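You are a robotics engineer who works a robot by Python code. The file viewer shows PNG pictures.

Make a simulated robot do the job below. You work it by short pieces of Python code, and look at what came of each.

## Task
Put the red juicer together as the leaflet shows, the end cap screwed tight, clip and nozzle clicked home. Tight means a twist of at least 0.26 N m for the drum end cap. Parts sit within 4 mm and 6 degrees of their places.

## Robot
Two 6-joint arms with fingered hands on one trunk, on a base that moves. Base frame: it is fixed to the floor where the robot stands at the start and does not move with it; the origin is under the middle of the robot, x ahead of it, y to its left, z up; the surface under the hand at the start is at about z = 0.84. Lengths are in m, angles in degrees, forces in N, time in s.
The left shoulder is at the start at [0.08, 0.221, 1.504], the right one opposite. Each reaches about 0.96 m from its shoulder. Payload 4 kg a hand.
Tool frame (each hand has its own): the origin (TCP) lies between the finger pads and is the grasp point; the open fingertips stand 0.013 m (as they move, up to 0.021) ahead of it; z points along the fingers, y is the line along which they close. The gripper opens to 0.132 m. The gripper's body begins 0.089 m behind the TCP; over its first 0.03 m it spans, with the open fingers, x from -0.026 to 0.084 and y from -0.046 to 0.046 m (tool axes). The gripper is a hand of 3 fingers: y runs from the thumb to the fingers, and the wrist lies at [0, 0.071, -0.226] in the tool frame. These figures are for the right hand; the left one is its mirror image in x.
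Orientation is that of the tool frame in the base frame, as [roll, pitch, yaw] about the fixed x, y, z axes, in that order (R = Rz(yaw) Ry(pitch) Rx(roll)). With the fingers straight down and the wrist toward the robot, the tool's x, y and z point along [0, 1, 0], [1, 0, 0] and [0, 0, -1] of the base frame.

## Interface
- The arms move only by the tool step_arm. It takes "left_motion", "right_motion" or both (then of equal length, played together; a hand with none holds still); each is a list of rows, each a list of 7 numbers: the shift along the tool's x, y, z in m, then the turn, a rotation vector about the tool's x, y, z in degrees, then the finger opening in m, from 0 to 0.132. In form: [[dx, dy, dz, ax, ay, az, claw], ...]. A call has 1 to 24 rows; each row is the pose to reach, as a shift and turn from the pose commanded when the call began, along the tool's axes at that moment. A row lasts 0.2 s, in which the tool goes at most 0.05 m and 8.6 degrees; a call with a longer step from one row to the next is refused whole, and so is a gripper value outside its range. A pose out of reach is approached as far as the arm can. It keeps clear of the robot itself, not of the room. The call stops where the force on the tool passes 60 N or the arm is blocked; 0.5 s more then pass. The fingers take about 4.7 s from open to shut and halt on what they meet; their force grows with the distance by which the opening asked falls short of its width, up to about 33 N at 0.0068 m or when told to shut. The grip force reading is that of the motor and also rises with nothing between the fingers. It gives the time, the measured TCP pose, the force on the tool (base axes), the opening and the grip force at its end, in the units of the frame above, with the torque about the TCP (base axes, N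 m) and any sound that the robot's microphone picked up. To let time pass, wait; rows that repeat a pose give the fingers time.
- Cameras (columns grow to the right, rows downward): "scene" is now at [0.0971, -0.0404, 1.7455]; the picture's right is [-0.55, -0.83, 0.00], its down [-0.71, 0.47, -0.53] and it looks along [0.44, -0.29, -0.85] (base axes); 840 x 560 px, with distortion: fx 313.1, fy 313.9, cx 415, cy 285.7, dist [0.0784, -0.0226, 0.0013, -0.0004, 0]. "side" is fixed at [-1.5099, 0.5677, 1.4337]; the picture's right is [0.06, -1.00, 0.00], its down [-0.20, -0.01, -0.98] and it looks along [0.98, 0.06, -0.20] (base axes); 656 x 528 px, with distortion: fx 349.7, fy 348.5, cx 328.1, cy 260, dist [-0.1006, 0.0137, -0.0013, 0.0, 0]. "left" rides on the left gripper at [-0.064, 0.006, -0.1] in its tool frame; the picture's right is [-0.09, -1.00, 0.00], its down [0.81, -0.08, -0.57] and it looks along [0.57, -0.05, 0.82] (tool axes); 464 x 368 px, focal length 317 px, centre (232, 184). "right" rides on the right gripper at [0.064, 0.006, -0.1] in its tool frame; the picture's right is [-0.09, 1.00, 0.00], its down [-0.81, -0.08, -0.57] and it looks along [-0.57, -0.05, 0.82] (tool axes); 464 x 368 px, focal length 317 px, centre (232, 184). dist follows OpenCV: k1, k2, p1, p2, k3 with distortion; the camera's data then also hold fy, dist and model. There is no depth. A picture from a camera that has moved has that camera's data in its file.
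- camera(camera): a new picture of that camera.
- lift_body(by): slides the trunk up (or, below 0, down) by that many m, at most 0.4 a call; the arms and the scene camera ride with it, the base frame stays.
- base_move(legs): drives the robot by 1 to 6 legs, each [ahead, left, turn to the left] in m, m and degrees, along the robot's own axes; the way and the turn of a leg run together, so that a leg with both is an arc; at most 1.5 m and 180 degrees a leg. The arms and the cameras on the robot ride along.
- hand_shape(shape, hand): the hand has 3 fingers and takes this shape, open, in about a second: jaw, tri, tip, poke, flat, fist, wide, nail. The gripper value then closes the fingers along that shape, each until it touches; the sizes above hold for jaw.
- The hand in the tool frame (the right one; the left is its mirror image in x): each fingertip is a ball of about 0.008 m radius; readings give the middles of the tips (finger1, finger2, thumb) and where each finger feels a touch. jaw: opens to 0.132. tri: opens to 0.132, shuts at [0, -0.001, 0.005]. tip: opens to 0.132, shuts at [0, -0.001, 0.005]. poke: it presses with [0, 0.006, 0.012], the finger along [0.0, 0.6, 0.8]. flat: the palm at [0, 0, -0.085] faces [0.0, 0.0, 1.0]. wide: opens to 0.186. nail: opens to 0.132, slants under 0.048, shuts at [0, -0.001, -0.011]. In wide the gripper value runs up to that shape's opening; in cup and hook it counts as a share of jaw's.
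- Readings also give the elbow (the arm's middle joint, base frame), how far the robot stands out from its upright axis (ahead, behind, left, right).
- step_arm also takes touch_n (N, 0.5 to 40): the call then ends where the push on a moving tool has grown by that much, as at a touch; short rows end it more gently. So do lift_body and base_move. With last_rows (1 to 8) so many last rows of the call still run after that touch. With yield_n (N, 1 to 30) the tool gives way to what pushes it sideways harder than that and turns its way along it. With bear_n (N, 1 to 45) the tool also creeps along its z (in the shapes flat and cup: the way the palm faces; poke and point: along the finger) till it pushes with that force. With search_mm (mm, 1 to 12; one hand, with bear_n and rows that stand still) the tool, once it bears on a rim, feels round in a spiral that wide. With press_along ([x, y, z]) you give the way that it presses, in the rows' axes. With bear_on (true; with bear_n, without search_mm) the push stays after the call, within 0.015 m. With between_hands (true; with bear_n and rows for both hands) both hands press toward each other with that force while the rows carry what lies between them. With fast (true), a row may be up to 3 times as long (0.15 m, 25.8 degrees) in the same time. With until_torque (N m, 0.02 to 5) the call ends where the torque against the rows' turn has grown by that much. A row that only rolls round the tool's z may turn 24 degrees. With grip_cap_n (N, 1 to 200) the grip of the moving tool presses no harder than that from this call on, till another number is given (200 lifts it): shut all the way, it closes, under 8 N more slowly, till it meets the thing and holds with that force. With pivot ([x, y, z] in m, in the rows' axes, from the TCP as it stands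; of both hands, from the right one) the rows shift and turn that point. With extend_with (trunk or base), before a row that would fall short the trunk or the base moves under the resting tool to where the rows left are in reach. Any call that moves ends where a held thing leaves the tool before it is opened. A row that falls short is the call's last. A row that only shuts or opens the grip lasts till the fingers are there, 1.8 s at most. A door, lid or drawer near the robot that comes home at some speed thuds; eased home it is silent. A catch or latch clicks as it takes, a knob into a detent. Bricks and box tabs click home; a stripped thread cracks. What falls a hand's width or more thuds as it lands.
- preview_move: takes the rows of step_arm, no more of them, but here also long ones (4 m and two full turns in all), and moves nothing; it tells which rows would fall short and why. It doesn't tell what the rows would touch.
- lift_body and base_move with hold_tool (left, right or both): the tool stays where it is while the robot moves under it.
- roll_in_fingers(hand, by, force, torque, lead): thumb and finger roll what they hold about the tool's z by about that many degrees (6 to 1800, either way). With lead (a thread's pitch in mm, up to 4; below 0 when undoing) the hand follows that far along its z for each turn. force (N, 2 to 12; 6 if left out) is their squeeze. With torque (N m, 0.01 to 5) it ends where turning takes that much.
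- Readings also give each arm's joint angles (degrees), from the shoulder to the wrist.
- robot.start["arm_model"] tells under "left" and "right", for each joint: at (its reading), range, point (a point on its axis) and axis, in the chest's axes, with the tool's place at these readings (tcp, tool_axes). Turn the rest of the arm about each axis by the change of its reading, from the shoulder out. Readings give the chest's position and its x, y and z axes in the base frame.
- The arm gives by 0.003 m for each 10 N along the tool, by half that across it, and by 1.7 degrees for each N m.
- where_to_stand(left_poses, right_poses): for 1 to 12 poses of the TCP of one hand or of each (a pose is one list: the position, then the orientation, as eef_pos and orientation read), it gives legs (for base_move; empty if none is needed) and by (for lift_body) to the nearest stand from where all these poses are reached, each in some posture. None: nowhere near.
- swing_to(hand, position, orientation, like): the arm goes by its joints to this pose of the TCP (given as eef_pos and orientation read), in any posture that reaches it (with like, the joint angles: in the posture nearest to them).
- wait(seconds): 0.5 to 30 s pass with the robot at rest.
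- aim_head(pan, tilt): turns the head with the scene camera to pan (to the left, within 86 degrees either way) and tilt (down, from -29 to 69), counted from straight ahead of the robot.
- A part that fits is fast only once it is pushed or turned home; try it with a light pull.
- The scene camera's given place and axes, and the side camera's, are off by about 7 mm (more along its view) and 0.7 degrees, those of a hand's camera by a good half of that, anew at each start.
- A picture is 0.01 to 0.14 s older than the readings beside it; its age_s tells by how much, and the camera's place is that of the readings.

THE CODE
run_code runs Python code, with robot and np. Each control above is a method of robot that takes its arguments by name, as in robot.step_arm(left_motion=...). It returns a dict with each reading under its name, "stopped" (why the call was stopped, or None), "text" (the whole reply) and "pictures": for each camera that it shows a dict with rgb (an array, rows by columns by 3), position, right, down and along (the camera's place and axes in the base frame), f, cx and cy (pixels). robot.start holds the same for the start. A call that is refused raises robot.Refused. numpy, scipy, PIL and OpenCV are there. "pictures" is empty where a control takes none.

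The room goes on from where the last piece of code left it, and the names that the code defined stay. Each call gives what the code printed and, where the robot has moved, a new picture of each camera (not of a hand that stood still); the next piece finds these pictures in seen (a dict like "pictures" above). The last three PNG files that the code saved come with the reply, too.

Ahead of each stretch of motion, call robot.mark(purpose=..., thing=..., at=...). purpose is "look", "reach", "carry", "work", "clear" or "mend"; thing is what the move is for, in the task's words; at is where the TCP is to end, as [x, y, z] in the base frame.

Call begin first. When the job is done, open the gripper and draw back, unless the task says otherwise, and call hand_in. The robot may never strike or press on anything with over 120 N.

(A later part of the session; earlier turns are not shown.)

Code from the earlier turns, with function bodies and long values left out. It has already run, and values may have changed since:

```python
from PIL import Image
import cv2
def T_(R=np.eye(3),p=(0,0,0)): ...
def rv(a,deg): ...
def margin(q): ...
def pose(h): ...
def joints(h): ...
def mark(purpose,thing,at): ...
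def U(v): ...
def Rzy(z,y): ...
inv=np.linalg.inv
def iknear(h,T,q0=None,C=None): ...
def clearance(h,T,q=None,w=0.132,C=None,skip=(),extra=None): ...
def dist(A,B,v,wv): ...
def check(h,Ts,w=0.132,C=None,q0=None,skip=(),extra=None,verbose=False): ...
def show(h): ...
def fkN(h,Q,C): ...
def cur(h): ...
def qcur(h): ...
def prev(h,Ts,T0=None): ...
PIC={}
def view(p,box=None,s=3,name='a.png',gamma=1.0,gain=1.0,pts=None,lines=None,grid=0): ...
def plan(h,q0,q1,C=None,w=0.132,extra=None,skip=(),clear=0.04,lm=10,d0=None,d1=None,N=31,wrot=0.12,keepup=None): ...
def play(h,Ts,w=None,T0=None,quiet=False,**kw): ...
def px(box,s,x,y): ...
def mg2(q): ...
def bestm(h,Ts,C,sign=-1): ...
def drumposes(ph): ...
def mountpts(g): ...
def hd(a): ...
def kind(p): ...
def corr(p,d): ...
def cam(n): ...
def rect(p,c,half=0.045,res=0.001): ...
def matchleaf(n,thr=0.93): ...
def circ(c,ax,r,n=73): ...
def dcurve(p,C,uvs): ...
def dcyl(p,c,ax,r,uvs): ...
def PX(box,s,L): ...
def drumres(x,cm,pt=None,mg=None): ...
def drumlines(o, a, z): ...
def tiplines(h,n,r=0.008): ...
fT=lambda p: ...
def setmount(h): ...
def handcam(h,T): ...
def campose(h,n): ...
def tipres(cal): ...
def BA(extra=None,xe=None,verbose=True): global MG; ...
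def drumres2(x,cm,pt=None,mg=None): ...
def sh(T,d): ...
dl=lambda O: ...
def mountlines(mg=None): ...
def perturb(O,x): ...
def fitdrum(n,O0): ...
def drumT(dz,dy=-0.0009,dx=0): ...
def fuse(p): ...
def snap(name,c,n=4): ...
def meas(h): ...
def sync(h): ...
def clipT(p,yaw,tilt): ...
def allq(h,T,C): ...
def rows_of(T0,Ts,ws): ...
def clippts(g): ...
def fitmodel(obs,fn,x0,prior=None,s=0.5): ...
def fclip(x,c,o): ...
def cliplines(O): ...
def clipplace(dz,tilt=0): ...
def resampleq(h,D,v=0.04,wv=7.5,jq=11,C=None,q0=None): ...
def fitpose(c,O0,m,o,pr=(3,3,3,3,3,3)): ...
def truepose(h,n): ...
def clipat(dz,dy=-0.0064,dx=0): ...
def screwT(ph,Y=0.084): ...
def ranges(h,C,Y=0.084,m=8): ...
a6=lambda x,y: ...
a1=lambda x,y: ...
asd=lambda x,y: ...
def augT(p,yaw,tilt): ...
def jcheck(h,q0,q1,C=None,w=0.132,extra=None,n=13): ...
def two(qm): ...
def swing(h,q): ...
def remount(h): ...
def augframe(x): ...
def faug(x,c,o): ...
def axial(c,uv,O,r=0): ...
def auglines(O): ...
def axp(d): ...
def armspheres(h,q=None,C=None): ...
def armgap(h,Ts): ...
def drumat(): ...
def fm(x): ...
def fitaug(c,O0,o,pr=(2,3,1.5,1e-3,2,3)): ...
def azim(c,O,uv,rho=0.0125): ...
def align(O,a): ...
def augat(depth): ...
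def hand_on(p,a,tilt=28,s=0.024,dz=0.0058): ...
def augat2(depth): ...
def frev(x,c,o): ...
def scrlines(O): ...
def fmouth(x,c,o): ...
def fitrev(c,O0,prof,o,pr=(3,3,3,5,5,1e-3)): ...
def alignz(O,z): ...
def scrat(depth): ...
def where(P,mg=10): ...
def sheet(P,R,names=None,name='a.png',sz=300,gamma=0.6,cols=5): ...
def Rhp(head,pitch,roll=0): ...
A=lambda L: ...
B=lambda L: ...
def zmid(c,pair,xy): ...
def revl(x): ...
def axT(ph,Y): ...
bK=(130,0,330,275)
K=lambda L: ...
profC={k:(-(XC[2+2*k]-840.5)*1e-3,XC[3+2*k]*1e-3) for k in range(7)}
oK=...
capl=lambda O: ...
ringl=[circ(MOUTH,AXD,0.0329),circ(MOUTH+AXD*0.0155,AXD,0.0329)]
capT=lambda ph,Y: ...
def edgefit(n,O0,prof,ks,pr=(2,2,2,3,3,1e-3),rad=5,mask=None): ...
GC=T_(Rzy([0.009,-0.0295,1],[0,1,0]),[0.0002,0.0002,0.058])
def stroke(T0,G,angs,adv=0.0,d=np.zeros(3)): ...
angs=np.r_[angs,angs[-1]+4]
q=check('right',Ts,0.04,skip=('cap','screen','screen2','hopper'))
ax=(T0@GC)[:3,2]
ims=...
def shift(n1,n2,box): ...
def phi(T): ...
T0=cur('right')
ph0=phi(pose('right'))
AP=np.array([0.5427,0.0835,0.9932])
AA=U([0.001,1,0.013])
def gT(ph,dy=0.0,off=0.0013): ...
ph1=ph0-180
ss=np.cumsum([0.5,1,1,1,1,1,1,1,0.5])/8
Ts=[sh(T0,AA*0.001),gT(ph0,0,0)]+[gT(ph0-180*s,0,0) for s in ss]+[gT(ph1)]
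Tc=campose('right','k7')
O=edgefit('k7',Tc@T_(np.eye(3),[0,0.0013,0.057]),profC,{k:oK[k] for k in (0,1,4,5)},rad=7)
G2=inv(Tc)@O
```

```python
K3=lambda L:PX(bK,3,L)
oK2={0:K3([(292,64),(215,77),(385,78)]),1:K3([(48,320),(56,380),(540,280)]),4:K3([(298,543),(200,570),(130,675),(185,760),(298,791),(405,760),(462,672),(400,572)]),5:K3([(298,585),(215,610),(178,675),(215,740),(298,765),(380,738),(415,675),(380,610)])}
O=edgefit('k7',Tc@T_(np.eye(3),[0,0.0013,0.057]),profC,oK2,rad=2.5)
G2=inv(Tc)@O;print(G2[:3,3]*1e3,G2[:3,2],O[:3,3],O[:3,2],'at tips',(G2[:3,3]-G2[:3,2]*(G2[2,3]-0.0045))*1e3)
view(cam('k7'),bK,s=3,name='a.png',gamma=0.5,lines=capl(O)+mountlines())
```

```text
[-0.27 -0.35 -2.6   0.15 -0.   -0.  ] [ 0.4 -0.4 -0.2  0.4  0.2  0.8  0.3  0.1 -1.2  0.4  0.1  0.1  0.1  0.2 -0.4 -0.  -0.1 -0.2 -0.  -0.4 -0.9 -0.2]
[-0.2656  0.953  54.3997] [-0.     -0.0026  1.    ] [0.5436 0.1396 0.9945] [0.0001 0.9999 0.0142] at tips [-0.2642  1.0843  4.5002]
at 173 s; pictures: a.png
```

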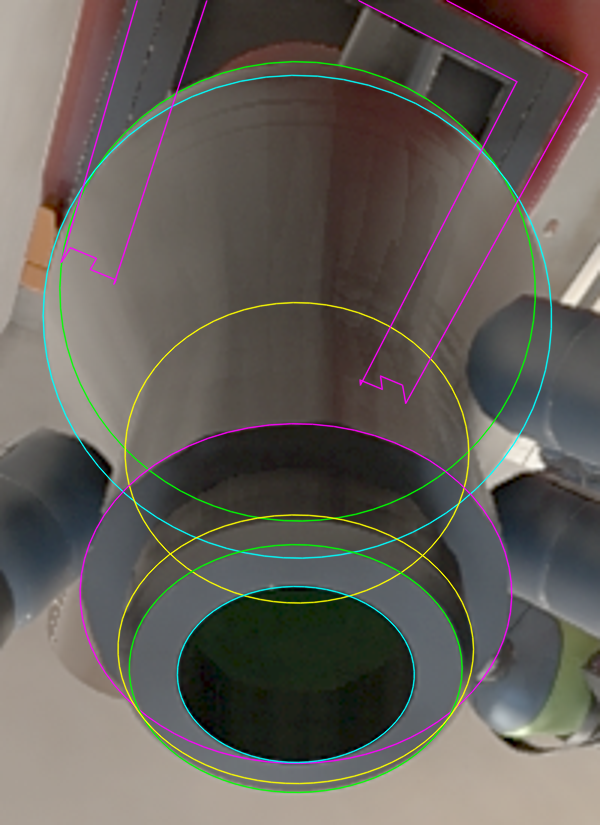

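```python
T0=sync('right');T1=T0@T_(np.eye(3),[-0.0003,-0.0003,-0.002])
mark('work','end cap',T1[:3,3])
r=play('right',[T1,T1],w=[0.044,0.026],grip_cap_n=18)
GC=T_(np.eye(3),[-0.0002,0.0013,0.058])
angs=np.r_[4,4+7.8*np.arange(1,23)];angs=np.r_[angs,180]
Ts=stroke(T1,GC,angs,0)
r=play('right',Ts,bear_n=3,until_torque=0.15);print(phi(pose('right')))
snap('k8','right');snap('w6','left');O=campose('right','k8')@GC;print(O[:3,3],O[:3,2],(pose('right')@GC)[:3,3])
ims=[np.array(Image.fromarray((255*(PIC[n]['rgb']/255.)**0.6).astype(np.uint8)).crop((270,195,360,275)).resize((540,480),Image.BICUBIC)) for n in ('w4','w6')]
Image.fromarray(np.hstack(ims)).save('a.png')
```

```text
right t 174.9 stopped: None | p [0.5424 0.0838 0.9934] z [-0.006  1.     0.011] y [-0.871 -0.    -0.491] | F [-1.5  1.6 -0.1] M [-0.04  0.01  0.03] w 0.0338 g 13.3 q [-28.2   5.4  64.5 -35.8  47.1 -77.4]
   > right_touch: [[0.008, 0.0211, 0.0077], [-0.0087, 0.02, 0.0054], [-0.0005, -0.0183, 0.0045]]
   > right joints allow a turn about the tool's z of: [30.0, -80.0]
   err [-2.4  0.6 -1. ] [-0.1   0.08  0.25]
right t 180.3 stopped: None | p [0.541  0.0858 0.9923] z [0.004 1.    0.013] y [ 0.871 -0.009  0.491] | F [ 1.1 -2.7  0.5] M [ 0.11 -0.04 -0.2 ] w 0.0333 g 18.0 q [ -22.    20.6   55.9 -111.1   99.5  138.4]
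   > right_touch: [[0.0083, 0.0224, 0.0103], [-0.0078, 0.0207, 0.0075], [-0.0003, -0.019, 0.0038]]
   > right joints allow a turn about the tool's z of: [60.0, -130.0]
   err [-1.3  2.6 -1.2] [-0.    0.08 -0.33]
150.60962064702667
[0.542  0.1437 0.9936] [0.0026 0.9999 0.013 ] [0.5424 0.1438 0.9935]
at 180 s; pictures: scene, right, side, a.png
```

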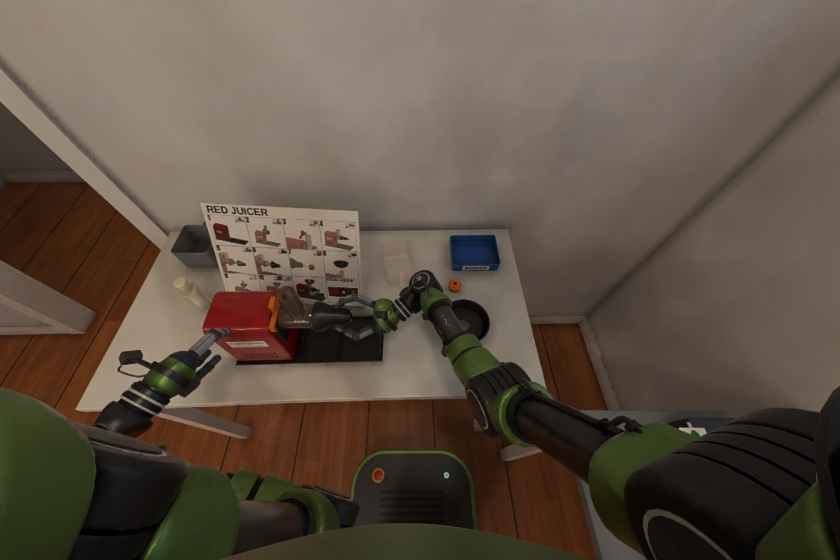

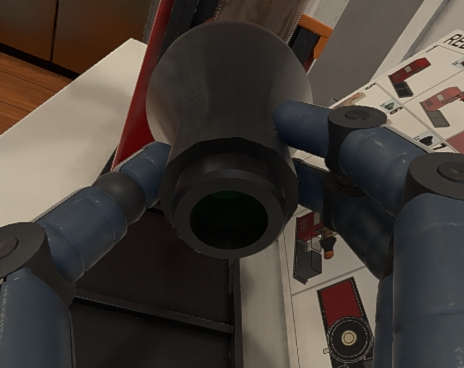

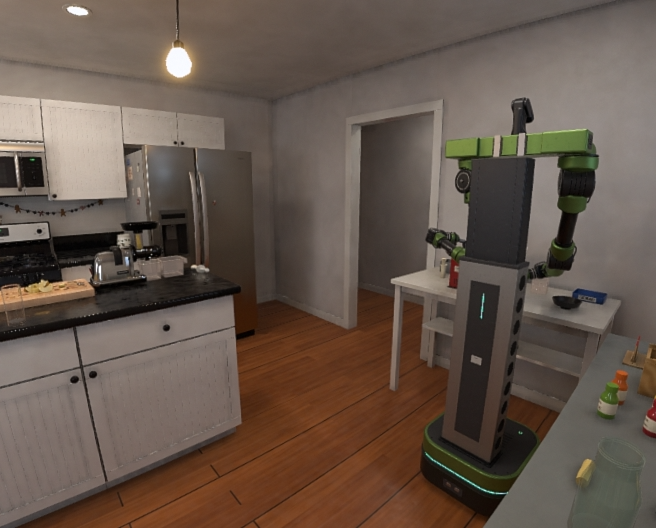

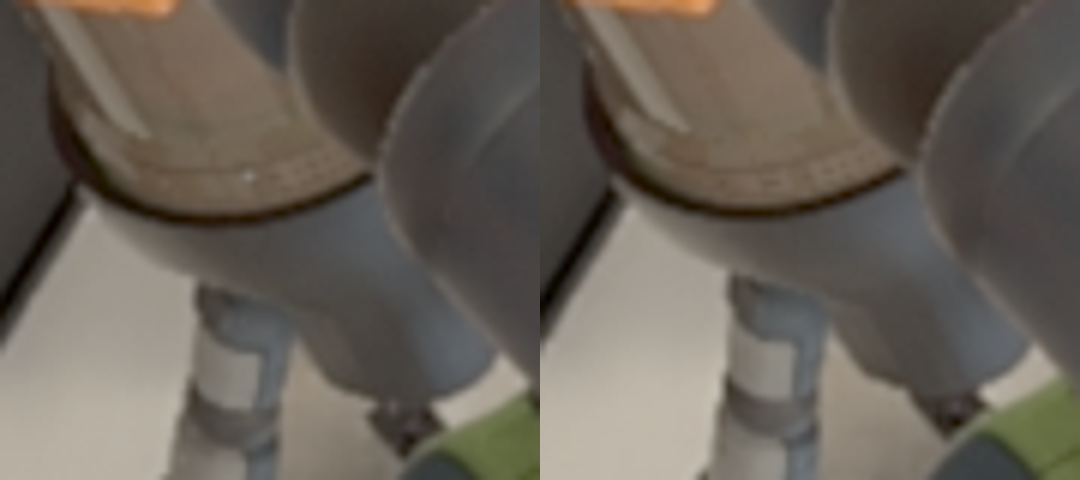

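```python
def regrip(back=180):
    global AP
    T0=sync('right');ph0=phi(T0);ph1=ph0-back
    AP=np.array([0.5428,T0[1,3]-0.002,0.9933])
    n=int(np.ceil(back/23));ss=np.cumsum([0.5]+[1]*(n-1)+[0.5])/n
    Ts=[T0,gT(ph0,0,0)]+[gT(ph0-back*s,0,0) for s in ss]+[gT(ph1,0,0.0006)]
    mark('reach','end cap',AP)
    return play('right',Ts,w=[0.05]+[0.054]*(len(Ts)-2)+[0.048])
r=regrip()
snap('k9','right');Tc=campose('right','k9');O=edgefit('k9',Tc@T_(np.eye(3),[0,0.0013,0.057]),profC,oK2,rad=4)
G2=inv(Tc)@O;print(G2[:3,3]*1e3,G2[:3,2],O[:3,3],O[:3,2])
view(cam('k9'),bK,s=3,name='a.png',gamma=0.5,lines=capl(O)+mountlines())
```

```text
right t 185.2 stopped: None | p [0.5436 0.0854 0.9941] z [-0.003  1.     0.012] y [-0.87   0.003 -0.494] | F [0.4 0.3 0.4] M [-0.02 -0.01  0.  ] w 0.0463 g 0.1 q [-28.3   5.6  64.3 -35.3  47.1 -78. ]
   > right joints allow a turn about the tool's z of: [30.0, -80.0]
   err [0.3 1.8 0.5] [-0.05 -0.2   0.24]
[-0.33  0.73 -0.87 -0.58  0.55 -0.  ] [ 2.8 -0.8 -1.2  0.3  0.8  7.4 -3.3 -1.3  1.2 -3.9  0.9  1.7 -3.1  2.8  0.4 -0.7  2.4 -5.8 -5.6  0.9 -3.5  1. ]
[-0.3343  2.0312 56.1302] [0.0096 0.0102 0.9999] [0.5428 0.1413 0.9942] [-0.0065  1.     -0.0014]
at 185 s; pictures: scene, right, side, a.png
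```

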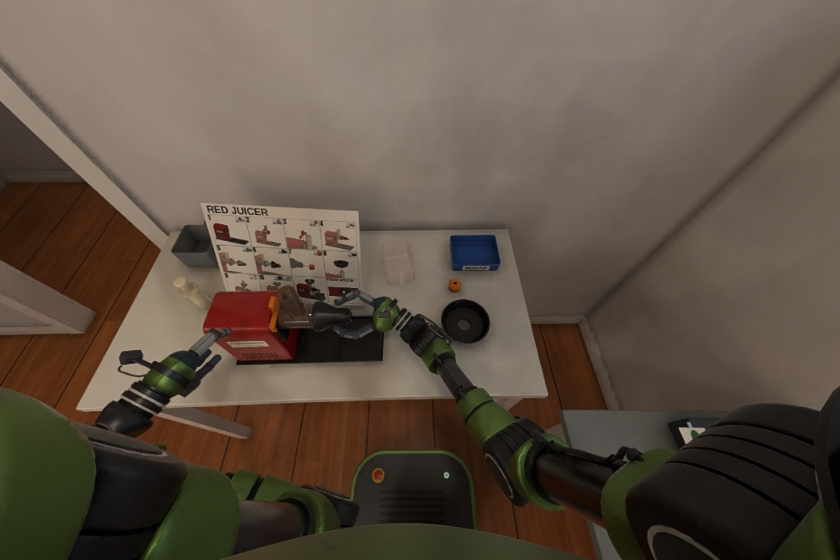

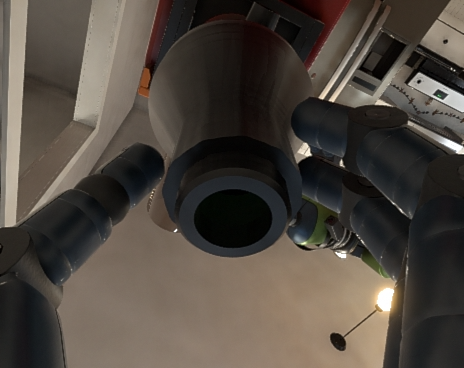

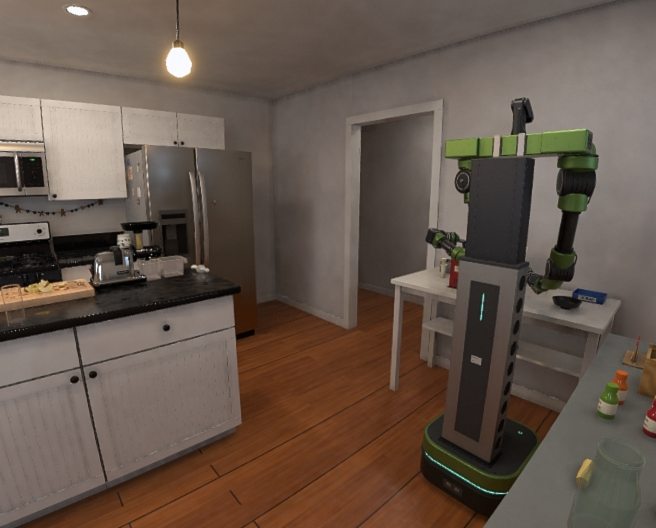

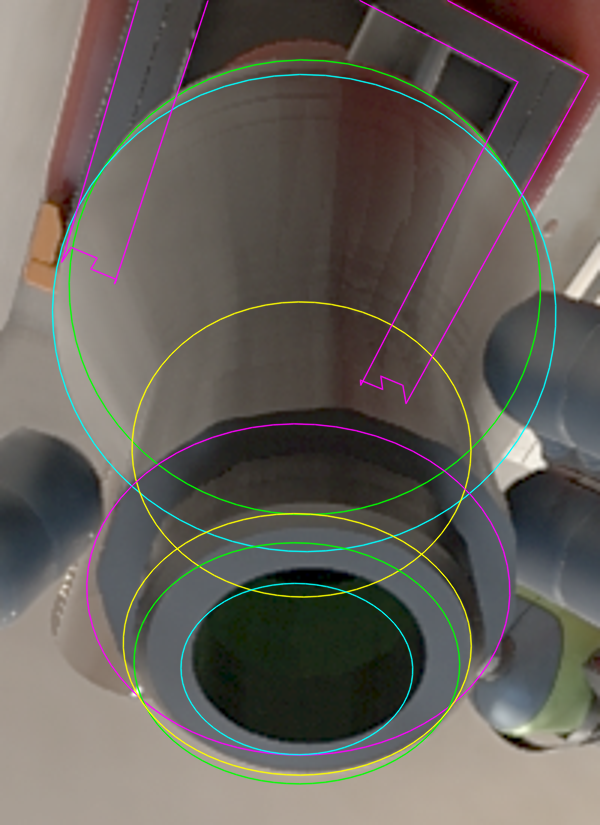

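```python
o={k:(v+np.array([4,-6.7]) if k>3 else v+np.array([2.5,-1])) for k,v in oK2.items()}
O=edgefit('k9',Tc@T_(np.eye(3),[0,0.0013,0.057]),profC,o,rad=2.5)
G2=inv(Tc)@O;tp=G2[:3,3]-G2[:3,2]*(G2[2,3]-0.0045);print(G2[:3,3]*1e3,G2[:3,2],O[:3,3],O[:3,2],tp*1e3)
if np.abs(tp[:2]).max()<0.0035 and np.abs(G2[:2,2]).max()<0.02:
    T0=sync('right');T1=T0@T_(np.eye(3),[tp[0]-0.0002,tp[1]-0.0008,0])
    GC=T_(Rzy([0,-0.012,1],[0,1,0]),[0,0.0004,0.058]);Oa=T1@T_(Rzy([G2[0,2]/2,G2[1,2]/2,1],[0,1,0]),[0,0.0008,0.058]);T2=Oa@inv(GC)
    mark('work','end cap',T1[:3,3])
    r=play('right',[T1,T2,T2],w=[0.044,0.026,0.026],grip_cap_n=18)
    angs=np.r_[4,4+7.8*np.arange(1,23)];angs=np.r_[angs,180]
    Ts=stroke(T2,GC,angs,0)
    r=play('right',Ts,bear_n=3,until_torque=0.15);print(phi(pose('right')))
    snap('k10','right');snap('w7','left');O=campose('right','k10')@GC;print(O[:3,3],O[:3,2],(pose('right')@GC)[:3,3])
    ims=[np.array(Image.fromarray((255*(PIC[n]['rgb']/255.)**0.6).astype(np.uint8)).crop((270,195,360,275)).resize((540,480),Image.BICUBIC)) for n in ('w6','w7')]
    Image.fromarray(np.hstack(ims)).save('a.png')
```

```text
[-0.31  0.47 -0.05  0.41  0.05  0.  ] [ 0.4 -0.3 -0.5  0.4  0.5  2.7  0.1 -0.   0.2 -0.   0.5 -0.2  0.1  0.3 -0.4 -0.2 -0.5 -0.3 -0.3 -0.5 -0.5 -0.2]
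[-0.3065  1.7689 56.954 ] [ 0.0009 -0.0072  1.    ] [0.543  0.1422 0.9943] [0.0043 0.9999 0.0148] [-0.3539  2.1455  4.5014]
right t 186.4 stopped: None | p [0.5417 0.085  0.9942] z [-0.012  1.     0.011] y [-0.87  -0.005 -0.492] | F [ 1.7  0.3 -0.5] M [-0.03 -0.01  0.  ] w 0.0348 g 17.1 q [-28.2   5.6  64.3 -36.   47.4 -77.3]
   > right_touch: [[0.0082, 0.0194, 0.0049], [-0.0093, 0.0188, 0.0045], [-0.0002, -0.0206, 0.0042]]
   > right joints allow a turn about the tool's z of: [30.0, -80.0]
   err [-1.7 -0.2  0.1] [0.21 0.09 0.13]
right t 191.6 stopped: None | p [0.542  0.0869 0.9911] z [0.012 1.    0.019] y [ 0.867 -0.02   0.498] | F [ 2.4 -2.6 -1. ] M [ 0.06 -0.09 -0.13] w 0.0339 g 17.6 q [ -22.2   20.    56.7 -110.8   98.7  138.4]
   > right_touch: [[0.0086, 0.0195, 0.0059], [-0.0078, 0.0202, 0.0074], [-0.0006, -0.019, 0.0043]]
   > right joints allow a turn about the tool's z of: [70.0, -120.0]
   err [ 0.5  1.6 -2. ] [-0.02 -0.31 -0.06]
150.11753873846965
[0.5428 0.1449 0.993 ] [0.0021 0.9999 0.0134] [0.5431 0.1448 0.9924]
at 192 s; pictures: scene, right, side, a.png
```

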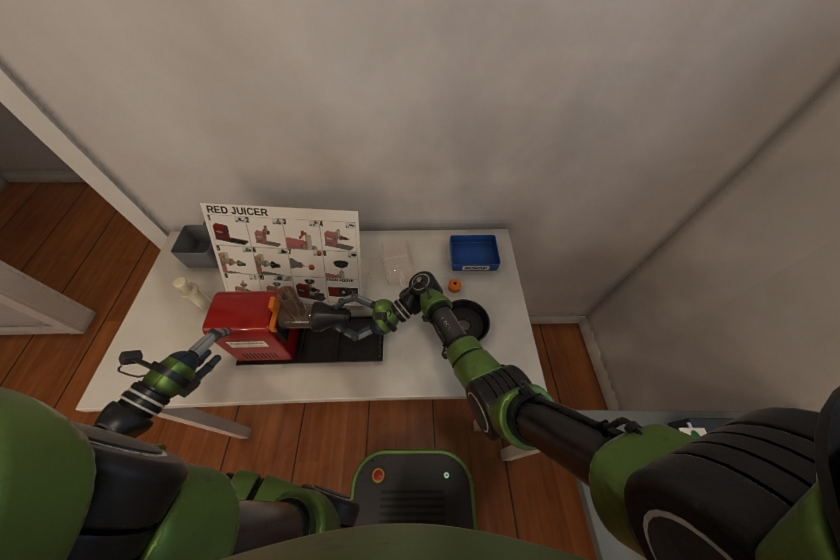

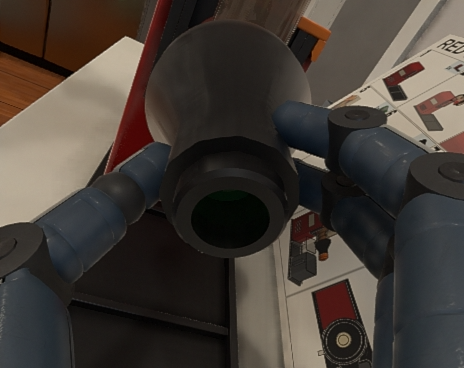

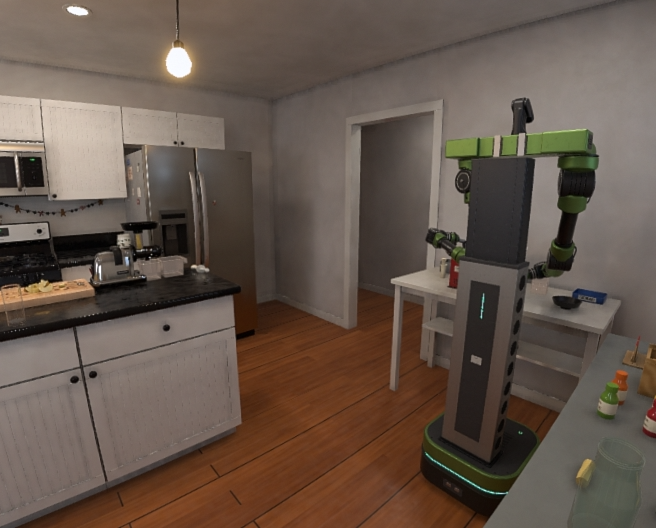

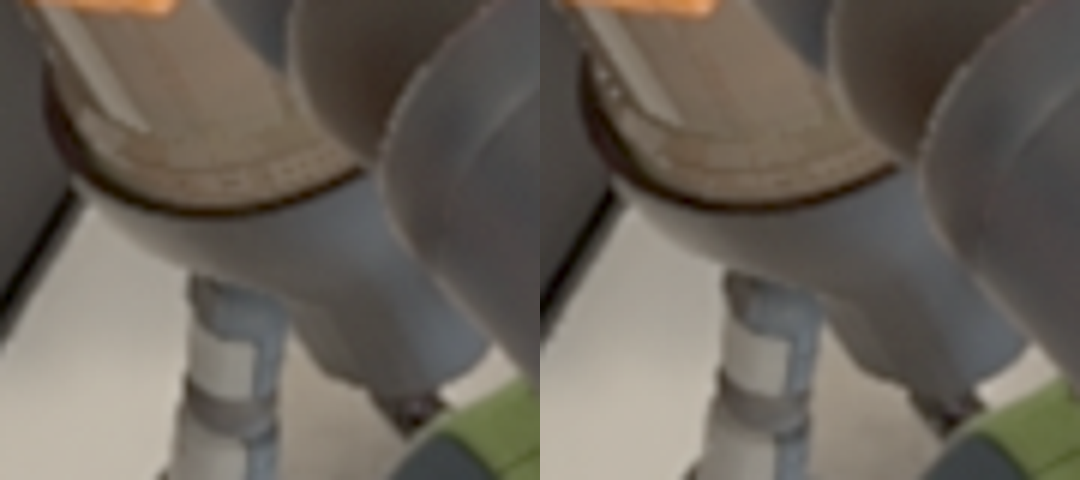

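```python
T0=sync('right');angs=np.arange(4,41,4.)
Ts=stroke(T0,GC,angs,0.003,np.array([0.0003,0,0]))
q=joints('right');n=0
for a,T in zip(angs,Ts):
    q=iknear('right',T,q)
    if q is None: break
    print(a,q.round(0),round(margin(q),1),clearance('right',T,q,0.04,skip=('cap','screen','screen2','drum')))
```

```text
4.0 [ -22.   22.   53. -109.  100.  139.] 14.9 (0.0597, 'chute', 0)
8.0 [ -22.   23.   51. -108.  101.  142.] 13.6 (0.0597, 'chute', 0)
12.0 [ -22.   23.   48. -106.  103.  144.] 12.4 (0.0596, 'chute', 0)
16.0 [ -22.   24.   46. -104.  104.  146.] 11.2 (0.0596, 'chute', 0)
20.0 [ -22.   25.   44. -102.  105.  149.] 10.1 (0.0596, 'chute', 0)
24.0 [ -22.   26.   42. -100.  106.  151.] 9.1 (0.0596, 'chute', 0)
28.0 [-22.  27.  40. -98. 107. 153.] 8.1 (0.0596, 'chute', 0)
32.0 [-22.  27.  38. -96. 108. 155.] 7.2 (0.0596, 'chute', 0)
36.0 [-22.  28.  35. -94. 109. 158.] 6.4 (0.0575, 'hopper', 18)
40.0 [-22.  29.  33. -92. 109. 160.] 5.6 (0.0535, 'hopper', 18)
at 192 s; pictures: none, as the robot has not moved
```

```python
angs=np.linspace(30/8,30,8)
Ts=stroke(T0,GC,angs,0.003,np.array([0.0003,0,0]))
r=play('right',Ts,until_torque=0.2);print(phi(pose('right')))
```

```text
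right t 193.8 stopped: None | p [0.5415 0.0869 0.9915] z [0.012 1.    0.013] y [ 1.    -0.012 -0.009] | F [ 2.3 -0.8 -0.2] M [-0.01 -0.06 -0.14] w 0.0339 g 17.8 q [-21.9  25.6  41.5 -96.6 107.3 155.9]
   > right_touch: [[0.0083, 0.0205, 0.0057], [-0.0079, 0.0196, 0.0071], [-0.0002, -0.0191, 0.0041]]
   > right joints allow a turn about the tool's z of: [40.0, -150.0]
   err [-0.3 -0.2 -0.8] [-0.02  0.39  0.11]
-179.49410179123234
at 194 s; pictures: scene, right, side
```

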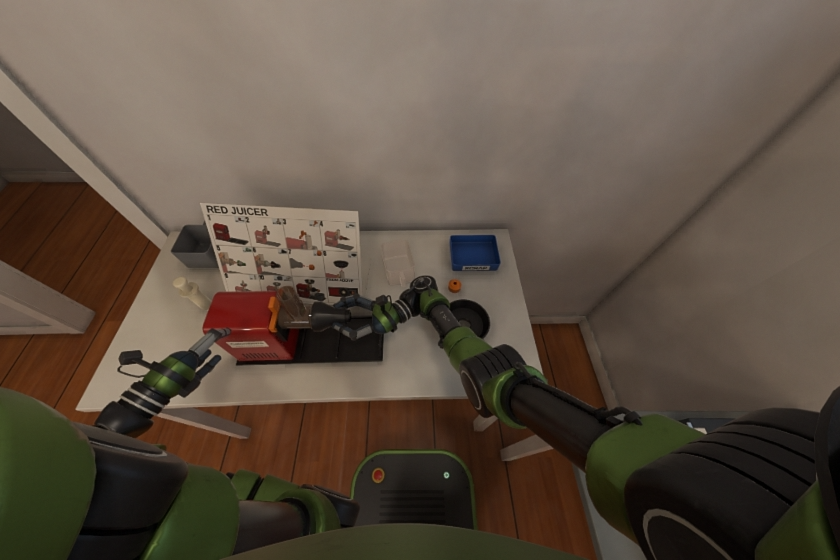

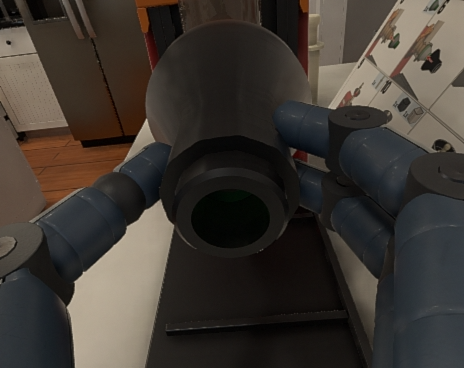

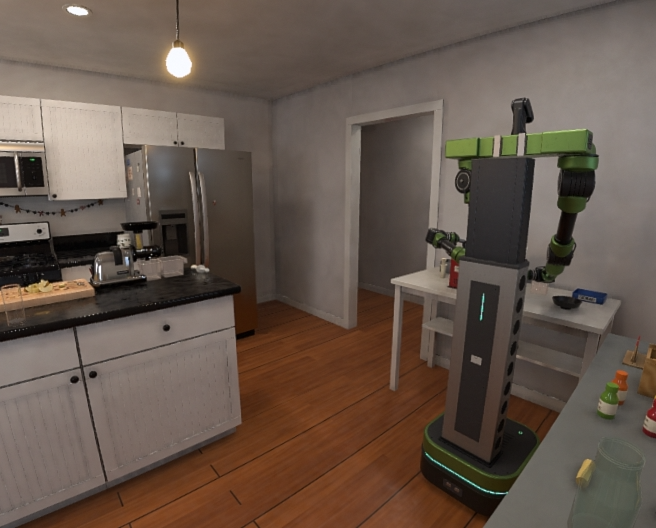

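```python
snap('k11','right')
r=regrip()
def autofit(n,ref='k9',oref=None):
    c=cam(n);Tc=campose('right',n);g=lambda m:(cv2.cvtColor(PIC[m]['rgb'],cv2.COLOR_RGB2GRAY).astype(np.float32))**0.5
    tpl=g(ref)[180:252,188:280];res=cv2.matchTemplate(g(n)[160:275,165:305],tpl,cv2.TM_CCOEFF_NORMED);i=np.unravel_index(res.argmax(),res.shape);d=np.array([i[1]-23,i[0]-20]);print(d,res.max())
    O=edgefit(n,Tc@T_(np.eye(3),[0,0.0013,0.057]),profC,{k:(v+d if k>3 else v+d*0.4) for k,v in oref.items()},rad=2.5)
    G2=inv(Tc)@O;tp=G2[:3,3]-G2[:3,2]*(G2[2,3]-0.0045);print(G2[:3,3]*1e3,G2[:3,2],O[:3,3],O[:3,2],tp*1e3);return O,G2,tp
o9={k:(v+np.array([4,-6.7]) if k>3 else v+np.array([2.5,-1])) for k,v in oK2.items()}
snap('k12','right');O,G2,tp=autofit('k12','k9',o9)
view(cam('k12'),bK,s=3,name='a.png',gamma=0.5,lines=capl(O)+mountlines())
if np.abs(tp[:2]).max()<0.003 and np.abs(G2[:2,2]).max()<0.015:
    T0=sync('right');T1=T0@T_(np.eye(3),[tp[0]-0.0002,tp[1]-0.0012,0])
    GC=T_(Rzy([0,-0.012,1],[0,1,0]),[0,0.0008,0.058]);Oa=T1@T_(Rzy([G2[0,2]/2,G2[1,2]/2,1],[0,1,0]),[0,0.0012,0.058]);T2=Oa@inv(GC)
    mark('work','end cap',T1[:3,3])
    r=play('right',[T1,T2,T2],w=[0.044,0.026,0.026],grip_cap_n=18)
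    angs=np.r_[3,3+6.5*np.arange(1,24)]
    Ts=stroke(T2,GC,angs,0)
    r=play('right',Ts,bear_n=3,until_torque=0.18);print(phi(pose('right')))
```

```text
right t 198.4 stopped: None | p [0.5428 0.0857 0.993 ] z [0.    1.    0.009] y [-1.    -0.     0.008] | F [0.7 0.4 0.2] M [-0.01  0.01  0.01] w 0.0469 g 0.0 q [-29.3   1.4  75.8 -60.8  25.2 -31. ]
   > right joints allow a turn about the tool's z of: [0.0, -110.0]
   err [-0.6  1.2 -0.3] [-0.22  0.01  0.06]
[-10  -4] 0.9638014
[-0.1  -1.69  0.58  0.06 -0.55 -0.  ] [ 1.6 -0.5 -0.4 -0.1  0.6  0.4  0.5  0.7 -2.9  1.   0.7  0.  -0.  -0.  -0.4 -0.2 -0.5  0.  -0.5 -0.6 -0.4 -0.3]
[-0.1013 -0.3889 57.5769] [-0.0097 -0.0011  1.    ] [0.5431 0.1425 0.9937] [0.0014 0.9998 0.0188] [ 0.4118 -0.3293  4.5025]
right t 199.6 stopped: None | p [0.5444 0.0873 0.9938] z [-0.01   1.     0.015] y [-1.    -0.011  0.009] | F [-1.   1.2  1.5] M [ 0.01 -0.02  0.02] w 0.0348 g 12.9 q [-28.9   2.1  74.6 -60.4  26.3 -31.2]
   > right_touch: [[0.0078, 0.0215, 0.0052], [-0.0088, 0.0197, 0.0045], [-0.0006, -0.0183, 0.004]]
   > right joints allow a turn about the tool's z of: [0.0, -100.0]
   err [-0.   2.3  1.2] [ 0.06  0.01 -0.05]
right t 204.4 stopped: stopped in row 22 (right hand): the torque grew by the amount asked; the commanded pose is now the measured one | p [0.5419 0.0888 0.9925] z [0.015 1.    0.019] y [ 0.621 -0.024  0.783] | F [ 1.  -1.5  0.5] M [ 0.07  0.15 -0.09] w 0.0342 g 17.8 q [ -22.9   16.1   65.5 -119.6   89.8  125.8]
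   > right_touch: [[0.0087, 0.021, 0.0049], [-0.0085, 0.0206, 0.0075], [0.0001, -0.0185, 0.003]]
   > right joints allow a turn about the tool's z of: [80.0, -100.0]
   > stopped in row 22 (right hand): the torque grew by the amount asked; the commanded pose is now the measured one
   err [0.3 3.9 0.6] [ -0.34 -24.6   -0.68]
128.4
at 204 s; pictures: scene, right, side, a.png
```

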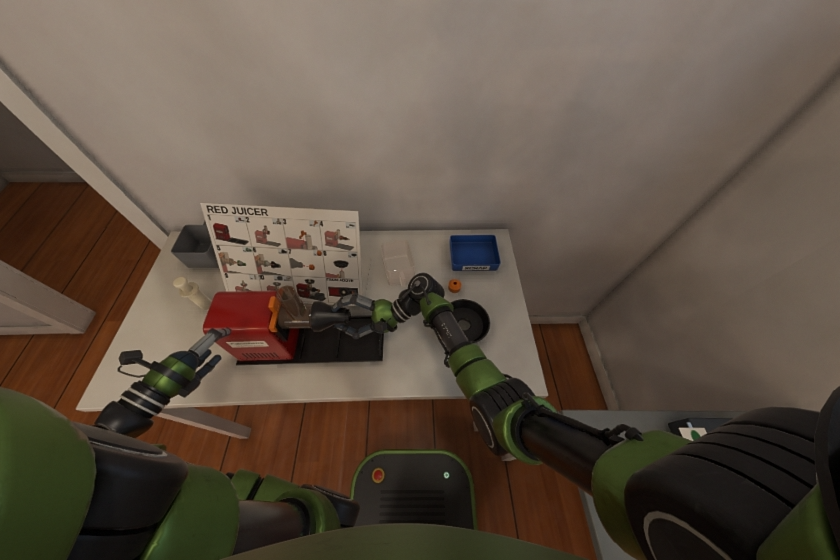

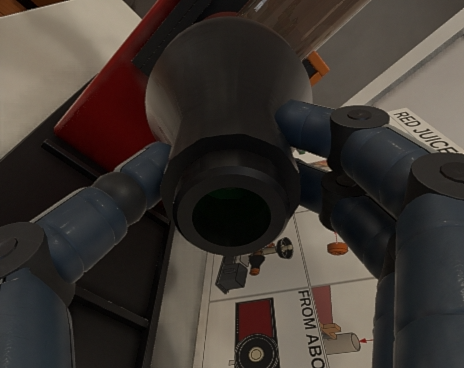

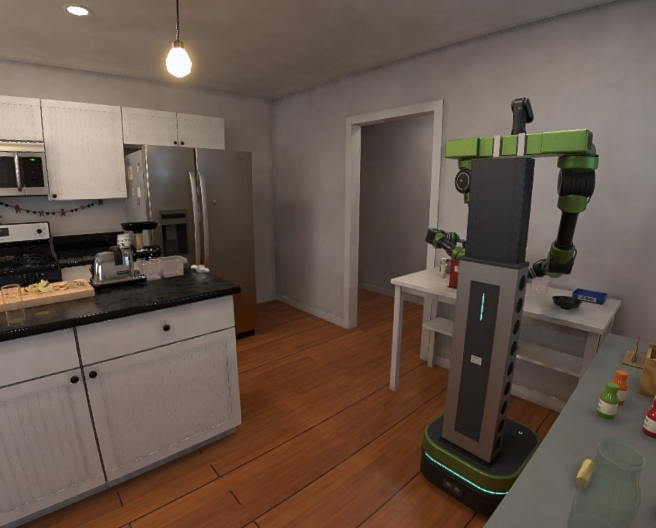

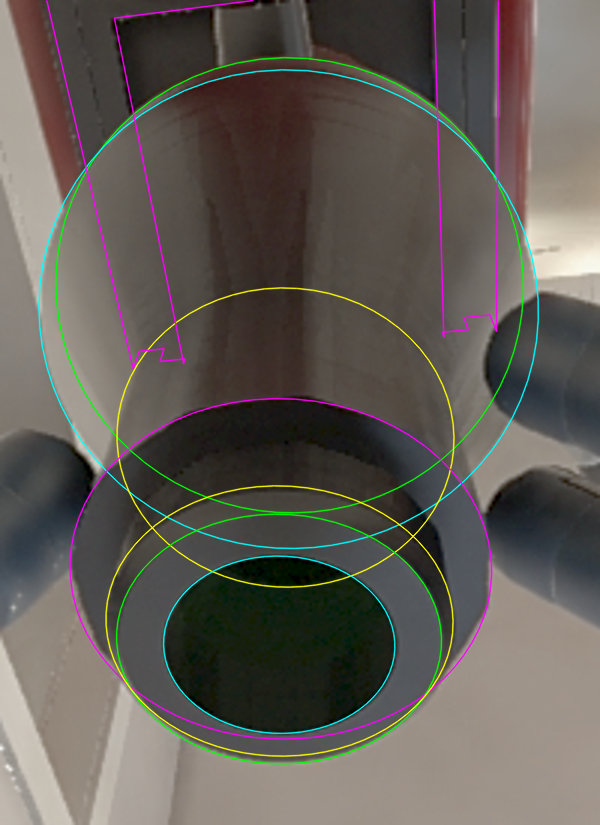

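```python
snap('k13','right')
T0=sync('right')
Ts=stroke(T0,GC,np.arange(1.25,7.6,1.25),0.003)
r=play('right',Ts,until_torque=0.55);print(phi(pose('right')))
```

```text
right t 205.9 stopped: None | p [0.542  0.0882 0.9917] z [0.019 1.    0.018] y [ 0.709 -0.026  0.704] | F [ 0.2 -3.6 -1.7] M [ 0.   -0.35  0.  ] w 0.0344 g 17.7 q [ -22.8   17.5   62.8 -117.    92.7  129.8]
   > right_touch: [[0.0076, 0.0217, 0.0049], [-0.009, 0.0183, 0.0051], [0.0015, -0.019, 0.0042]]
   > right joints allow a turn about the tool's z of: [80.0, -110.0]
   err [ 0.2  0.1 -0.7] [-0.03 -0.67 -0.2 ]
135.2
at 206 s; pictures: scene, right, side
```

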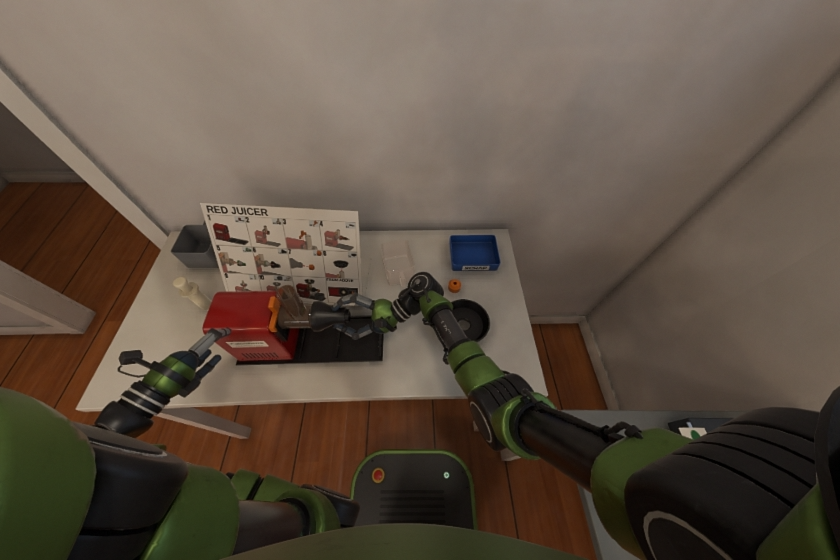

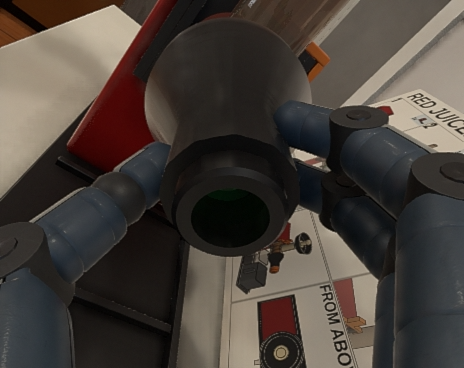

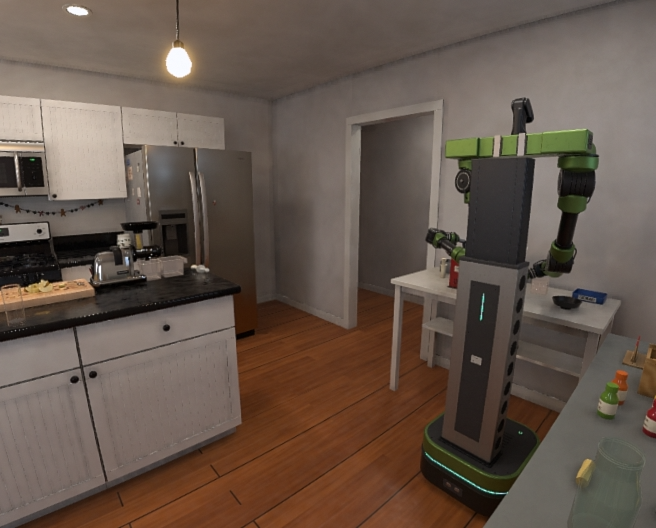

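```python
T0=cur('right')
r=play('right',stroke(T0,GC,[1,2,3],0.003),until_torque=0.2);print(phi(pose('right')))
snap('k14','right');snap('w8','left');snap('s_l','scene')
O=campose('right','k14')@GC;print(O[:3,3],O[:3,2])
view(cam('s_l'),(270,280,390,350),s=9,name='a.png',gamma=0.6)
sheet([0.712,-0.246,0.853],0.04,name='b.png',sz=300,cols=5,gamma=0.8)
```

```text
right t 206.7 stopped: None | p [0.5416 0.0881 0.992 ] z [0.014 1.    0.017] y [ 0.745 -0.022  0.666] | F [ 0.8 -2.3 -0.8] M [-0.02 -0.41 -0.01] w 0.0344 g 17.8 q [ -22.6   17.9   61.8 -115.8   94.   131.6]
   > right_touch: [[0.0076, 0.0204, 0.005], [-0.0091, 0.0181, 0.0043], [0.0011, -0.0183, 0.0037]]
   > right joints allow a turn about the tool's z of: [80.0, -110.0]
   err [-0.2 -0.1 -0.5] [-0.06 -0.67  0.07]
138.20484539696045
[0.5427 0.1461 0.9936] [0.0052 0.9999 0.0097]
at 207 s; pictures: scene, right, side, a.png, b.png
```

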